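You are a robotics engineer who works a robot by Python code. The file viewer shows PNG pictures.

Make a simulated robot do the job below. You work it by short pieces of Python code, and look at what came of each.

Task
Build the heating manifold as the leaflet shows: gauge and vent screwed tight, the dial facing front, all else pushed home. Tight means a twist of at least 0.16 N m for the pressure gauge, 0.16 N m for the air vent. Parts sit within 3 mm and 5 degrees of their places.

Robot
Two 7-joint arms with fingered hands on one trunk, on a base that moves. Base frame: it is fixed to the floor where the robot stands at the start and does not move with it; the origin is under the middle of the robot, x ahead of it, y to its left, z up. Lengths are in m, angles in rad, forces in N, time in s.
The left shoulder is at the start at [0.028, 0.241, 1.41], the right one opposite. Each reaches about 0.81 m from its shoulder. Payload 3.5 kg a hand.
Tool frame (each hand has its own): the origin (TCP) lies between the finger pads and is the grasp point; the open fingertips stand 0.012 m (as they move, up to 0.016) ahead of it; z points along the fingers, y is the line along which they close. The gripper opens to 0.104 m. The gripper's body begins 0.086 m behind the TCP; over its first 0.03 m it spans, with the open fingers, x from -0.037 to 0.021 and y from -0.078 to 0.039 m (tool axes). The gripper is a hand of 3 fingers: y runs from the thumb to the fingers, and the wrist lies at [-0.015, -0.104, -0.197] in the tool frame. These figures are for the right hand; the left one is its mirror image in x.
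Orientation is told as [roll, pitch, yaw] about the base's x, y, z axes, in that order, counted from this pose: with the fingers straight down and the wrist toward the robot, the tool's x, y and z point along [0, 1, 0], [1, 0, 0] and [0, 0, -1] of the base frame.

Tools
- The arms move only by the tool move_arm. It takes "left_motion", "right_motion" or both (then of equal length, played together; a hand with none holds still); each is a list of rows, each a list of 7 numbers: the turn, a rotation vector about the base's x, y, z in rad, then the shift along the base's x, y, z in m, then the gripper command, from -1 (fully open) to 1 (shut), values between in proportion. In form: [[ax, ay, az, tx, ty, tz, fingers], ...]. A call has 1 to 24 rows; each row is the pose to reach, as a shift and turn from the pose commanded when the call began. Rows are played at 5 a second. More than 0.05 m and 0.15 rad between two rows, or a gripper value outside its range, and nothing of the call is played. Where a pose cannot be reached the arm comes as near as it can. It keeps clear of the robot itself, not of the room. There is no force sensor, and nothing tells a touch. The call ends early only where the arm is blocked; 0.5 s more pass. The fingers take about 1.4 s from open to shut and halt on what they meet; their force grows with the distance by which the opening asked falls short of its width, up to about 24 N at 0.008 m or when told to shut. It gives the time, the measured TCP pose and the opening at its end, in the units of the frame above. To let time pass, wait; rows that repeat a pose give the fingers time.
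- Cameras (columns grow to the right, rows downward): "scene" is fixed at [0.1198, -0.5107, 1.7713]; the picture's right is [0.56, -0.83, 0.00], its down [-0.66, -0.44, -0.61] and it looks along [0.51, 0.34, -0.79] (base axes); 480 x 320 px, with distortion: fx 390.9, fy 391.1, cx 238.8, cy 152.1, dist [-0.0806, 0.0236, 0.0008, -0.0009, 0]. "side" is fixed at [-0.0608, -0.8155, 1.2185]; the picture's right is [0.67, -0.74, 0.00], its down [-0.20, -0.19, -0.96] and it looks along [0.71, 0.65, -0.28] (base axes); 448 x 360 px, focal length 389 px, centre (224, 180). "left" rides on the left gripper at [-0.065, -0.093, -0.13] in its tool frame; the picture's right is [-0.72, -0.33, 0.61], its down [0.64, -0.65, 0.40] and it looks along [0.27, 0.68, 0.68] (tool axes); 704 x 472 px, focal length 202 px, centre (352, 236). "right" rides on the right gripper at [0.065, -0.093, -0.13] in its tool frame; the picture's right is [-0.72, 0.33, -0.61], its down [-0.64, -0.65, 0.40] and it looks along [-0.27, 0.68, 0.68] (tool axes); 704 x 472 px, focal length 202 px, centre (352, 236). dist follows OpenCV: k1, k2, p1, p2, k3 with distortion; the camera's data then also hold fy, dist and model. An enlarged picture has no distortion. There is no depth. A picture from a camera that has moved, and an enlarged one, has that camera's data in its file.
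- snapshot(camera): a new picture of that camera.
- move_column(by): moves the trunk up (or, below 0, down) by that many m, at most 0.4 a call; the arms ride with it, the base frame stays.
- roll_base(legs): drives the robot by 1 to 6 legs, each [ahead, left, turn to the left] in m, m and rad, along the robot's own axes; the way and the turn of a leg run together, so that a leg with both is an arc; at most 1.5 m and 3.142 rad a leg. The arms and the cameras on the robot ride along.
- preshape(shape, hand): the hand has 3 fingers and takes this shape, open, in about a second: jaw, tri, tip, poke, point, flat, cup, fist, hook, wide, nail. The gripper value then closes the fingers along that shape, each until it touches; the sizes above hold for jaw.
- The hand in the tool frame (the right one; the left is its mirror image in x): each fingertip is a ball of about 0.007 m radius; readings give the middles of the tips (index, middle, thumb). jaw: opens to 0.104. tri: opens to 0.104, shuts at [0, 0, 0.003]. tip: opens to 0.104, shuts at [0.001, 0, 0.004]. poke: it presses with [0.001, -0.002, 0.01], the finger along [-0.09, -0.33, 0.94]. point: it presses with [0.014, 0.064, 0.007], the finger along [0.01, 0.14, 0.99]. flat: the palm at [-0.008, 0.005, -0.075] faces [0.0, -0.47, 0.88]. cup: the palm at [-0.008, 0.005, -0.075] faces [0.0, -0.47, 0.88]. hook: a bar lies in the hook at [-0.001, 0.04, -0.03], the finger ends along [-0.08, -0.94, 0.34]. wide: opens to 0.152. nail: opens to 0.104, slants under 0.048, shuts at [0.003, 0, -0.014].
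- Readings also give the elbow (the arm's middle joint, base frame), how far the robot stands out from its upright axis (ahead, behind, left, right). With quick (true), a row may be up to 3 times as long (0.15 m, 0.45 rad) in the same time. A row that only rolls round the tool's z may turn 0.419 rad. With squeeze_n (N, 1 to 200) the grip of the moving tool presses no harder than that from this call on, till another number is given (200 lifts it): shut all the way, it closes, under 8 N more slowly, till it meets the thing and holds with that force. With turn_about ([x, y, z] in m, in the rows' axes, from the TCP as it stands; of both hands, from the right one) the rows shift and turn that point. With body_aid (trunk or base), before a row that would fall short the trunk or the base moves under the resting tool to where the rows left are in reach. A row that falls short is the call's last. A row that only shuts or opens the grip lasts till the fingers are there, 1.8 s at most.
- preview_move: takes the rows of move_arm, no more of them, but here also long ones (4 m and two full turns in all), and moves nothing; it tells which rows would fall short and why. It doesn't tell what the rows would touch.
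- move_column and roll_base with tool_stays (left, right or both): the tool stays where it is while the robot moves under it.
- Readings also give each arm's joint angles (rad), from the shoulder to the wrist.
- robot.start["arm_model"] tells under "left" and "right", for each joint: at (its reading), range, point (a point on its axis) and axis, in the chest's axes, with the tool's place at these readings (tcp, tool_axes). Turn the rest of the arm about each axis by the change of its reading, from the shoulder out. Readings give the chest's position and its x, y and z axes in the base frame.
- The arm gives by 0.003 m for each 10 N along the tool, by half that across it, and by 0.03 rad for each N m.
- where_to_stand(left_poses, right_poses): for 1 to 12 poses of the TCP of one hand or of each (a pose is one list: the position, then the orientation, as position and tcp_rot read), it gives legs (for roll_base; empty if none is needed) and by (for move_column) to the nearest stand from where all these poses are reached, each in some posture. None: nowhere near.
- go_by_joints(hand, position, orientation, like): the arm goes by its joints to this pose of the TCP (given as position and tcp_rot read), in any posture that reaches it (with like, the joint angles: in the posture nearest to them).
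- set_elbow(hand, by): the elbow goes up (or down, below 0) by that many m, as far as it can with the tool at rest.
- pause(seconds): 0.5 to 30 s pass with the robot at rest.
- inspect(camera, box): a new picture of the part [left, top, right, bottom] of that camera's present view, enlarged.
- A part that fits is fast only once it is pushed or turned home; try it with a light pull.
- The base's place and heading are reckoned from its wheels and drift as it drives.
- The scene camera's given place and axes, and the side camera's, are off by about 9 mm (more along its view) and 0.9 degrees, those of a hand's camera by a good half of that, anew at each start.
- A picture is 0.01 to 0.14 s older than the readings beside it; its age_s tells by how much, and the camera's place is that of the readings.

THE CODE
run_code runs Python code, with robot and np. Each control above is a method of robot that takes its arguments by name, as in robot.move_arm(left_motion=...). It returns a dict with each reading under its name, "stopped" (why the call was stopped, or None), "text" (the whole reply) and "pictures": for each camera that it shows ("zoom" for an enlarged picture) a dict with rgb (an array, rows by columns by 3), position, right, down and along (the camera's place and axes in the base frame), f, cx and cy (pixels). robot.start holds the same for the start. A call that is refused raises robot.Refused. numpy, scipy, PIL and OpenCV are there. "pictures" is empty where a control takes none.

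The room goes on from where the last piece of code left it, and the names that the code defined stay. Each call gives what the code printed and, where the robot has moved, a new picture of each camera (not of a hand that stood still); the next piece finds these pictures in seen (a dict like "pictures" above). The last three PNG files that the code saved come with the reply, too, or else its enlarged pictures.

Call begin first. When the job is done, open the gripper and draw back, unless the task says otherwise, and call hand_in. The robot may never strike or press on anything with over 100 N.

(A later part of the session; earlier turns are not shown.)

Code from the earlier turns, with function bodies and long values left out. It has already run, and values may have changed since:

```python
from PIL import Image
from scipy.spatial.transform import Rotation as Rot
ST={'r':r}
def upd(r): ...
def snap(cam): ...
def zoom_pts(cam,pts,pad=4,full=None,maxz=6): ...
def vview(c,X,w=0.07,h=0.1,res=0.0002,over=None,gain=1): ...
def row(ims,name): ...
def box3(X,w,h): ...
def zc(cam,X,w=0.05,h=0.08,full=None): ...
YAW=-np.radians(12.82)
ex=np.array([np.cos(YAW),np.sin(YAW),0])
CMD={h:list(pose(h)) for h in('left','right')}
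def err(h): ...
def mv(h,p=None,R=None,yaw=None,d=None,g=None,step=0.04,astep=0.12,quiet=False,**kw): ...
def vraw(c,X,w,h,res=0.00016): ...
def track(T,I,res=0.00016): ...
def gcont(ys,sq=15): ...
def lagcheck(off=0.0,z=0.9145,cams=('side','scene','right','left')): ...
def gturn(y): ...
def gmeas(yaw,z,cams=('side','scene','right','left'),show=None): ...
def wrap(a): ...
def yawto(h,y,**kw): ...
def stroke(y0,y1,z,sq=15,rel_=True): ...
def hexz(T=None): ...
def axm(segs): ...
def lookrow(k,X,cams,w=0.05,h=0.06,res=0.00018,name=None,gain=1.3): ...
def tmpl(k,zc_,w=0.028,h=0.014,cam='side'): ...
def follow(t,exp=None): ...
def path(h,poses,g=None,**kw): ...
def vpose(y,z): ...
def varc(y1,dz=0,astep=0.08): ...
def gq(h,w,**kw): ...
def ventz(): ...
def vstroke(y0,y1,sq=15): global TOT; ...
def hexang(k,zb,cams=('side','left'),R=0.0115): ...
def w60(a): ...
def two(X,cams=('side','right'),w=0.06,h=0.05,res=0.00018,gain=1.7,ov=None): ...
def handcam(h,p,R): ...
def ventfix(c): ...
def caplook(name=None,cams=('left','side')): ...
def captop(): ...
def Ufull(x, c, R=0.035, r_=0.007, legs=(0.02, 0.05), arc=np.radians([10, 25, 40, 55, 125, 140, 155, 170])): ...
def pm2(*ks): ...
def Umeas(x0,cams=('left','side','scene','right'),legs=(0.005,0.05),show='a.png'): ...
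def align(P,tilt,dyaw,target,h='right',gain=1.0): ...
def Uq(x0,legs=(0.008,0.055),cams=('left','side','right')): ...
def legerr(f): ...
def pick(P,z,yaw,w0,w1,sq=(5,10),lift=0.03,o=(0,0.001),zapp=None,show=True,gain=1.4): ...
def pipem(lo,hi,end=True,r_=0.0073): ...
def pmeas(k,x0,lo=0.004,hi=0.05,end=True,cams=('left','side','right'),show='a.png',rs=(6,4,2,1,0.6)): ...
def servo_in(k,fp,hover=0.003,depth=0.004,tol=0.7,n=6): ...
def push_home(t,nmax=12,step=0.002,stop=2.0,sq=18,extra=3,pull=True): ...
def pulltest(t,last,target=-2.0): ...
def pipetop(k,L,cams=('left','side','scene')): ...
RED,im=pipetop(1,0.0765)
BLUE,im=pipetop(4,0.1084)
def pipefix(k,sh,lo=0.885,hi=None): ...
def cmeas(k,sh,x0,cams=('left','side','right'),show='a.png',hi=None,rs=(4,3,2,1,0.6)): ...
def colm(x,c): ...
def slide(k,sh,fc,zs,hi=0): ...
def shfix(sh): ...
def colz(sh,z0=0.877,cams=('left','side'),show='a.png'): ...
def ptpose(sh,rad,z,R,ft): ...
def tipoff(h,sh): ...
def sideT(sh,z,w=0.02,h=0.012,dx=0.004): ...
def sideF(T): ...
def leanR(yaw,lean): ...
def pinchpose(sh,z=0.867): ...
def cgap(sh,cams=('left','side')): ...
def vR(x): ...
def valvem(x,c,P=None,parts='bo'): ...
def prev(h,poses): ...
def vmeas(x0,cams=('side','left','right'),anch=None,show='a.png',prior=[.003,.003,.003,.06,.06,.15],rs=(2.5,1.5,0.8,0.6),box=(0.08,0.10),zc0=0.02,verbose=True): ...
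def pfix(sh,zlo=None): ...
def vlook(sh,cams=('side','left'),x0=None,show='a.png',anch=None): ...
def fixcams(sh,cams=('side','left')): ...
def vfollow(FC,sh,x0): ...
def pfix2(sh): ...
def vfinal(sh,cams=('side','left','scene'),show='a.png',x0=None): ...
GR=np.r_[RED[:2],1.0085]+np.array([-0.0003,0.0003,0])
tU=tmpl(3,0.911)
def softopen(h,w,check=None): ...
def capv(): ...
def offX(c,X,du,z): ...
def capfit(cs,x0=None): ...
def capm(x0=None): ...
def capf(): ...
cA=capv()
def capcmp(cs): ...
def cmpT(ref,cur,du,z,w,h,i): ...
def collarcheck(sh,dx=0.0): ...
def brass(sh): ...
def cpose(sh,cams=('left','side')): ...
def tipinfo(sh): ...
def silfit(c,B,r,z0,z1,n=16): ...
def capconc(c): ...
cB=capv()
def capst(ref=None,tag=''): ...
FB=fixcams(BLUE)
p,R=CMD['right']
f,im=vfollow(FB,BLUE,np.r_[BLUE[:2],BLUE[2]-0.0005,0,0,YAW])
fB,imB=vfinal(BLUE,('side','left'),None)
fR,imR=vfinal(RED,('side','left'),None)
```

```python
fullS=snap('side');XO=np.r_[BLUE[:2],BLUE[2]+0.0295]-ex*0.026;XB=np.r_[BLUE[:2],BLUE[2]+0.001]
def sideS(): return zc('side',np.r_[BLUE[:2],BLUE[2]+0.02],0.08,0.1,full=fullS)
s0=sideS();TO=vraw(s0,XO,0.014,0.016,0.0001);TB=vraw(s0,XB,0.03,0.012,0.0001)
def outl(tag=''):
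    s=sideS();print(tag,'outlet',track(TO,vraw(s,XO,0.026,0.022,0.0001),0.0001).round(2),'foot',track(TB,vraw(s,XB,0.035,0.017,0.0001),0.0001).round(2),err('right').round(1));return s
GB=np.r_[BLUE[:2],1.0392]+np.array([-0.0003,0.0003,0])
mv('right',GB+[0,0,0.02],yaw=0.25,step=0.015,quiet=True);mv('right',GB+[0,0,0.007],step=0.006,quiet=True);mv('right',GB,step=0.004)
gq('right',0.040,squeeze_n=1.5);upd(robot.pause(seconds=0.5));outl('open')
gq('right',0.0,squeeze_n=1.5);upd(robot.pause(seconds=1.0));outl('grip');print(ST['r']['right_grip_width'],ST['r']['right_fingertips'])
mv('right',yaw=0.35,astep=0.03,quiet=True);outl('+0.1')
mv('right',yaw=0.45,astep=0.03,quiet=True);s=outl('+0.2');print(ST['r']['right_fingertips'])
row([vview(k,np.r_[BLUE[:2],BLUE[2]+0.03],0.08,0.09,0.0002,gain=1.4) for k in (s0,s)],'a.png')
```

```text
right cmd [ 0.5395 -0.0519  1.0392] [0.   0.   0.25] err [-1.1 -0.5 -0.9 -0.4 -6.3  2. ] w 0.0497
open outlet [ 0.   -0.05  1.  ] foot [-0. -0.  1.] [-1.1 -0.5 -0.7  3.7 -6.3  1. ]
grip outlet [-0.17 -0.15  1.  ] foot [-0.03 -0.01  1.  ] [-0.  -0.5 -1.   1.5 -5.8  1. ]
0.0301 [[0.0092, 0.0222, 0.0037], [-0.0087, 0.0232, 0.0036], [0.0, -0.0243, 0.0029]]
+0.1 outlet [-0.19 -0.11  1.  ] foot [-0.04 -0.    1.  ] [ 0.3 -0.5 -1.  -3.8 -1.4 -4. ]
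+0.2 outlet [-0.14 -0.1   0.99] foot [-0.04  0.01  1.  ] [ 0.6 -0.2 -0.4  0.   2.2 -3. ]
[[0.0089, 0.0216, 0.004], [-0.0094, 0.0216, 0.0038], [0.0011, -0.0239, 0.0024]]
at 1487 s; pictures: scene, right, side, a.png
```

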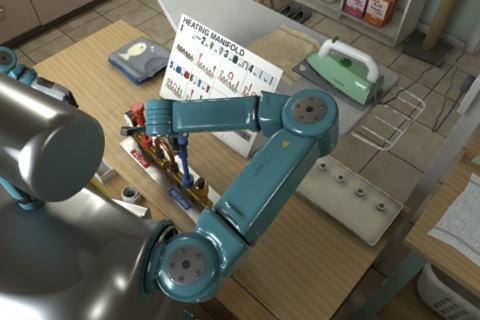

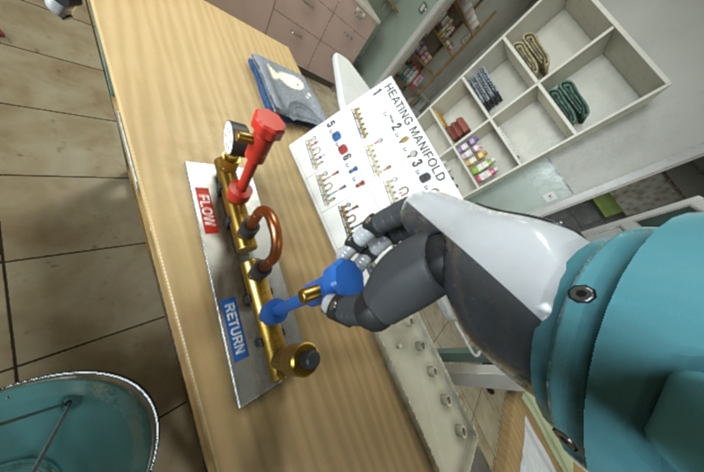

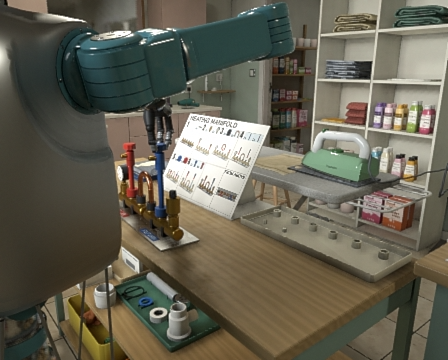

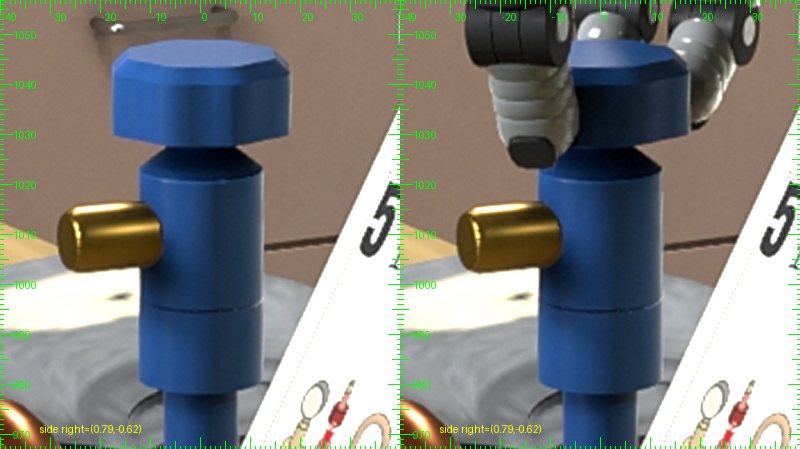

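```python
gq('right',0.052);print(ST['r']['right_grip_width'])
mv('right',d=[0,0,0.025],step=0.006,quiet=True)
mv('right',d=[0,0,0.025],yaw=0.276,step=0.015,quiet=True);outl('released')
BL=(XO,XB,TO,TB)
mv('right',np.r_[RED[:2],1.085],step=0.025,quiet=True)
XO=np.r_[RED[:2],RED[2]+0.0295]-ex*0.026;XB=np.r_[RED[:2],RED[2]+0.001]
def sideS(): return zc('side',XB+[0,0,0.019],0.08,0.1,full=fullS)
s0=sideS();TO=vraw(s0,XO,0.014,0.016,0.0001);TB=vraw(s0,XB,0.03,0.012,0.0001)
mv('right',GR+[0,0,0.02],step=0.015,quiet=True);mv('right',GR+[0,0,0.007],step=0.006,quiet=True);mv('right',GR+[0,-0.0005,0.0005],step=0.004)
gq('right',0.040,squeeze_n=1.5);upd(robot.pause(seconds=0.5));outl('open')
gq('right',0.0,squeeze_n=1.5);upd(robot.pause(seconds=1.0));outl('grip');print(ST['r']['right_grip_width'],ST['r']['right_fingertips'])
mv('right',yaw=0.376,astep=0.03,quiet=True);outl('+0.1')
mv('right',yaw=0.456,astep=0.03,quiet=True);s=outl('+0.18')
gq('right',0.052)
mv('right',d=[0,0,0.025],step=0.006,quiet=True)
mv('right',d=[0,0,0.05],step=0.015,quiet=True);s2=outl('released')
row([vview(k,np.r_[RED[:2],RED[2]+0.03],0.08,0.09,0.0002,gain=1.4) for k in (s0,s,s2)],'a.png')
```

```text
0.051
released outlet [ 0.06 -0.07  1.  ] foot [-0.  0.  1.] [-1.8  0.   1.1  4.3  3.3  2. ]
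right cmd [0.5838 0.1429 1.009 ] [0.    0.    0.276] err [-0.6 -0.5 -0.5  1.2 -0.7  3. ] w 0.0516
open outlet [ 0.   -0.04  0.99] foot [-0.  0.  1.] [-0.6 -0.6 -0.4  1.2 -0.7  3. ]
grip outlet [-0.15 -0.14  0.98] foot [-0.08  0.01  1.  ] [-0.3 -0.5 -0.3  1.2 -0.7  3. ]
0.0305 [[0.0082, 0.0236, 0.0031], [-0.0092, 0.0229, 0.0036], [-0.0008, -0.0243, 0.0028]]
+0.1 outlet [-0.16 -0.12  0.98] foot [-0.08  0.02  1.  ] [ 0.  -0.3 -1.5 -1.1 -2.6 -4. ]
+0.18 outlet [-0.12 -0.1   0.98] foot [-0.07  0.02  1.  ] [ 0.1 -0.3 -1.6 -0.  -4.5 -6. ]
released outlet [ 0.   -0.04  1.  ] foot [ 0. -0.  1.] [-1.6 -0.7 -1.6 -0.5 -3.6 -6. ]
at 1505 s; pictures: scene, right, side, a.png
```

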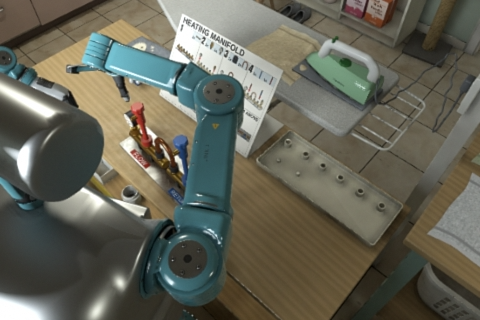

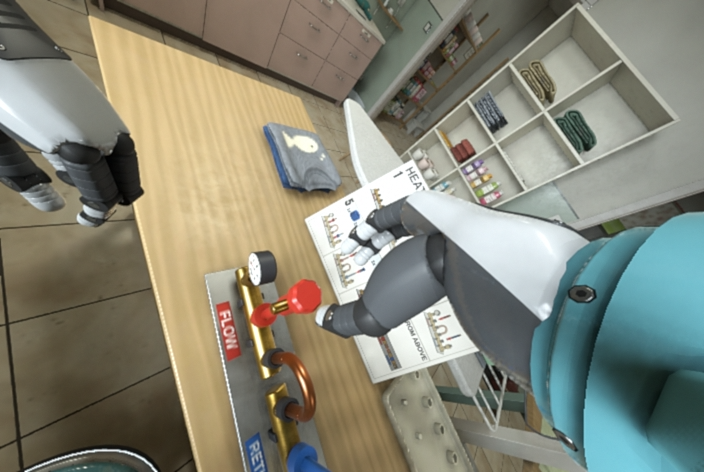

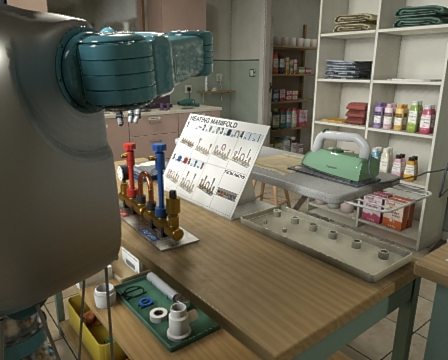

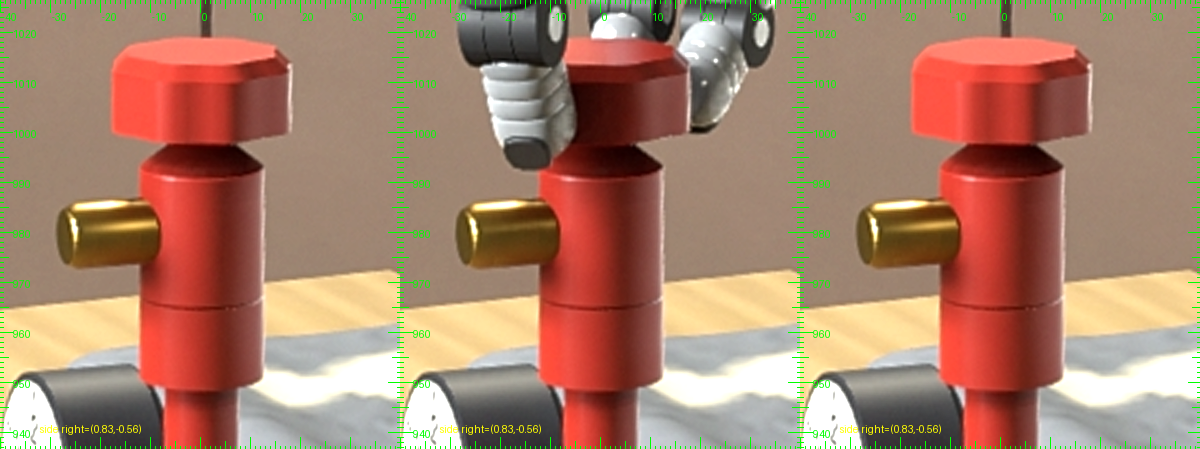

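```python
mv('right',[0.62,0.10,1.12],yaw=0.3,step=0.025,quiet=True)
mv('right',[0.66,-0.10,1.12],step=0.03,quiet=True)
mv('right',[0.64,-0.30,1.08],step=0.03,quiet=True)
print('U');follow(tU,0)
print('collars');cpose(RED);cpose(BLUE)
print('cap');c=capv();print(cmpT(cB,c,0.002,0.9395,0.008,0.0045,0),cmpT(cB,c,0.004,0.9265,0.006,0.009,0),'vent hex',cmpT(cA,c,0,0.875,0.03,0.012,0))
print('red valve');outl()
XO,XB,TO,TB=BL;print('blue valve');outl()
X=np.array([0.562,0.045,0.94])
z1=zoom_pts('side',box3(X,0.3,0.26),pad=2);z2=zoom_pts('scene',box3(X,0.3,0.26),pad=2)
row([Image.fromarray(z['rgb']).resize((z['rgb'].shape[1]*3//2,z['rgb'].shape[0]*3//2)) for z in (z1,z2)],'a.png')
```

```text
U
   hand dz 131.5  part dx 0.0 dz 0.0  q 1.00 [-0.3  2.4  0.9  2.7 -5.4  2. ]
collars
   collar (side shift, gap) [[-0.0, 5.62], [-0.18, 4.73]] err [-0.2 -1.6  1.2 -2.2 -0.5  1.9]
   collar (side shift, gap) [[-0.19, 5.6], [-0.17, 4.88]] err [-0.2 -1.6  1.2 -2.2 -0.5  1.9]
cap
[0.09 0.07 1.  ] [-0.02 -0.24  0.93] vent hex [-0.04  0.1   0.99]
red valve
 outlet [ 0.   -0.04  0.98] foot [ 0.01 -0.    1.  ] [-0.3  2.4  0.9  2.7 -5.4  2. ]
blue valve
 outlet [ 0.06 -0.07  0.97] foot [ 0. -0.  1.] [-0.3  2.4  0.9  2.7 -5.4  2. ]
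at 1510 s; pictures: scene, right, side, a.png
```

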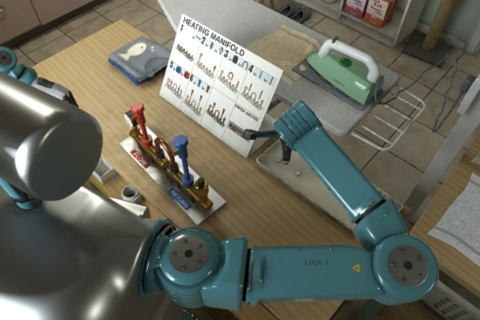

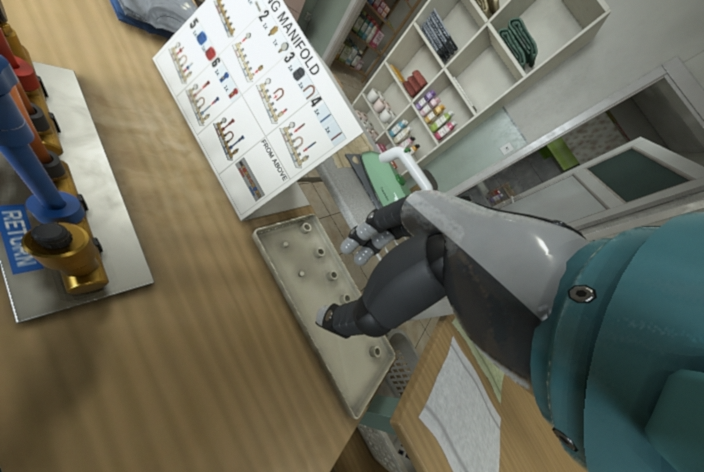

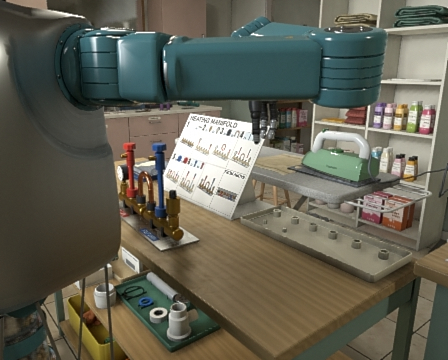

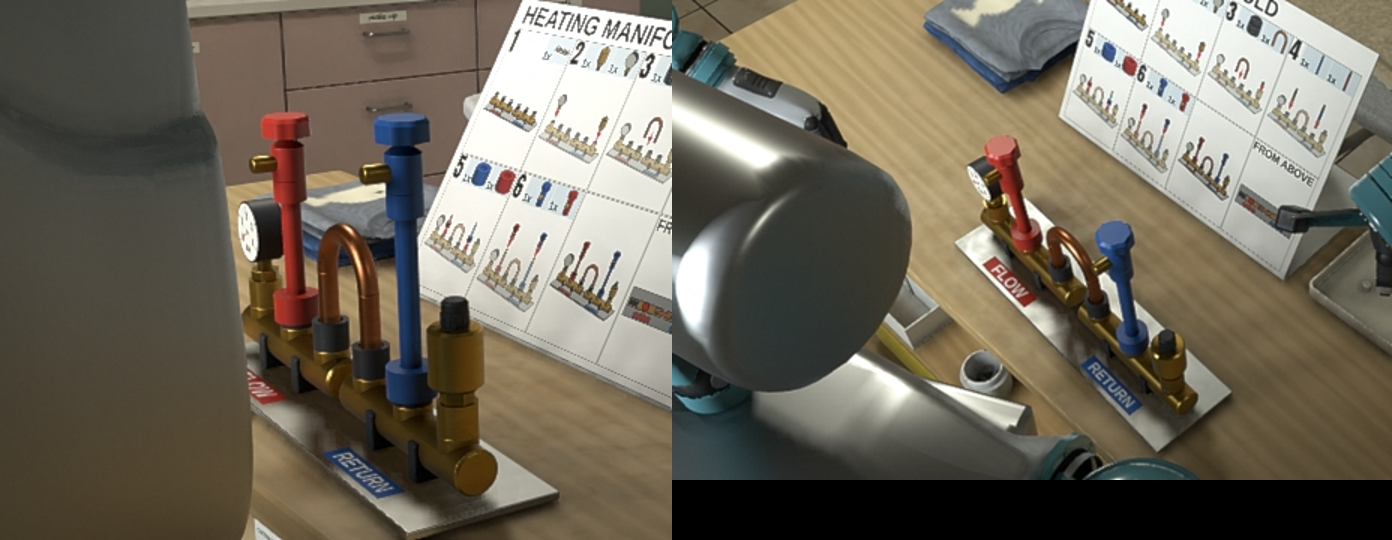

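```python
prev('left',[([0.43,0.38,1.03],CMD['left'][1])])
mv('left',[0.43,0.38,1.03],step=0.025)
gq('left',0.10,squeeze_n=200);gq('right',0.10,squeeze_n=200)
upd(robot.pause(seconds=2.0))
print(ST['r']['left_grip_width'],ST['r']['right_grip_width'])
g0=gmeas.out['side'];print('earlier',g0)
g,im=gmeas(-0.24,g0[2],cams=('side','scene'),show=None);print('front is',YAW)
cpose(RED,('side',));cpose(BLUE,('side',));outl('blue valve')
row([im],'a.png')
```

```text
every row is in reach
left fingertips at the last pose, as now bent (base frame): [[0.438, 0.368, 1.027], [0.44, 0.397, 1.073], [0.421, 0.39, 1.025]]
left cmd [0.43 0.38 1.03] [-0.2  -0.12 -0.9 ] err [-0.5 -2.7 -2.2 -3.6 -0.3 -0.2] w 0.0109
0.0931 0.0954
earlier [ 0.5989  0.2064  0.9131 -0.2554]
   yaw {'side': np.float64(-0.255), 'scene': np.float64(-0.254)} z 0.9131
front is -0.22375121010567306
   collar (side shift, gap) [[-0.18, 4.73]] err [-0.4 -2.8 -2.4  0.2  1.4 -0.1]
   collar (side shift, gap) [[-0.21, 4.88]] err [-0.4 -2.8 -2.4  0.2  1.4 -0.1]
blue valve outlet [ 0.06 -0.07  0.97] foot [-0. -0.  1.] [-0.2  2.4  1.1  2.1 -3.5  2. ]
at 1525 s; pictures: scene, right, left, side, a.png
```

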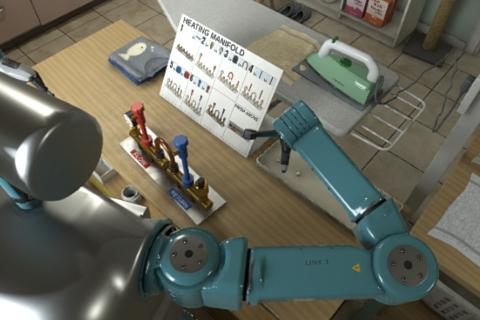

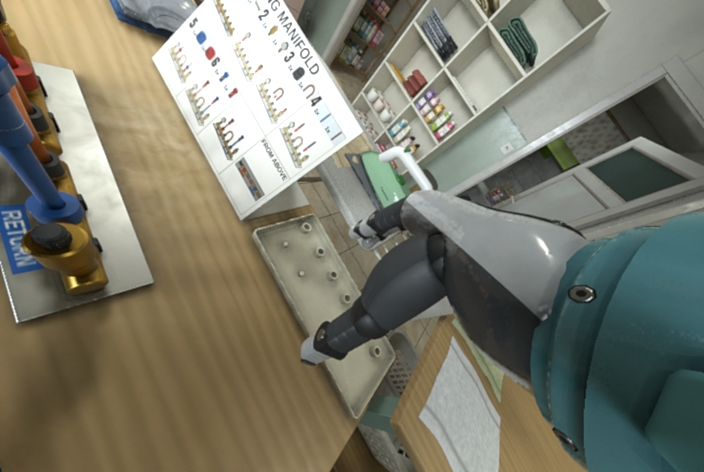

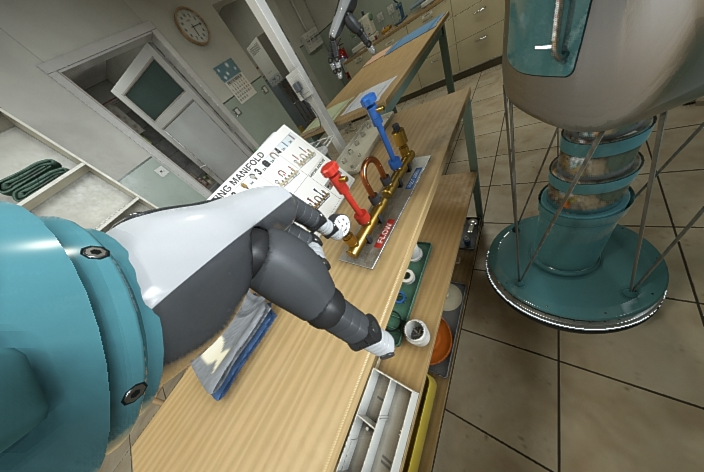

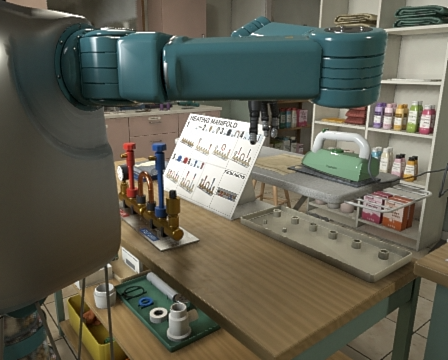

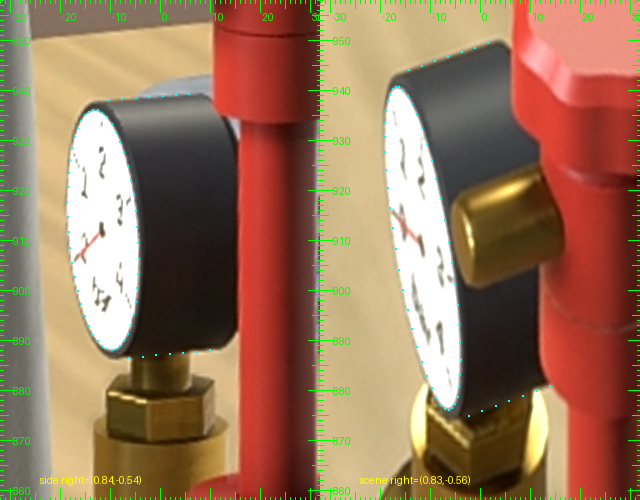

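Request:
hand_in()

```text
Handed in.
```

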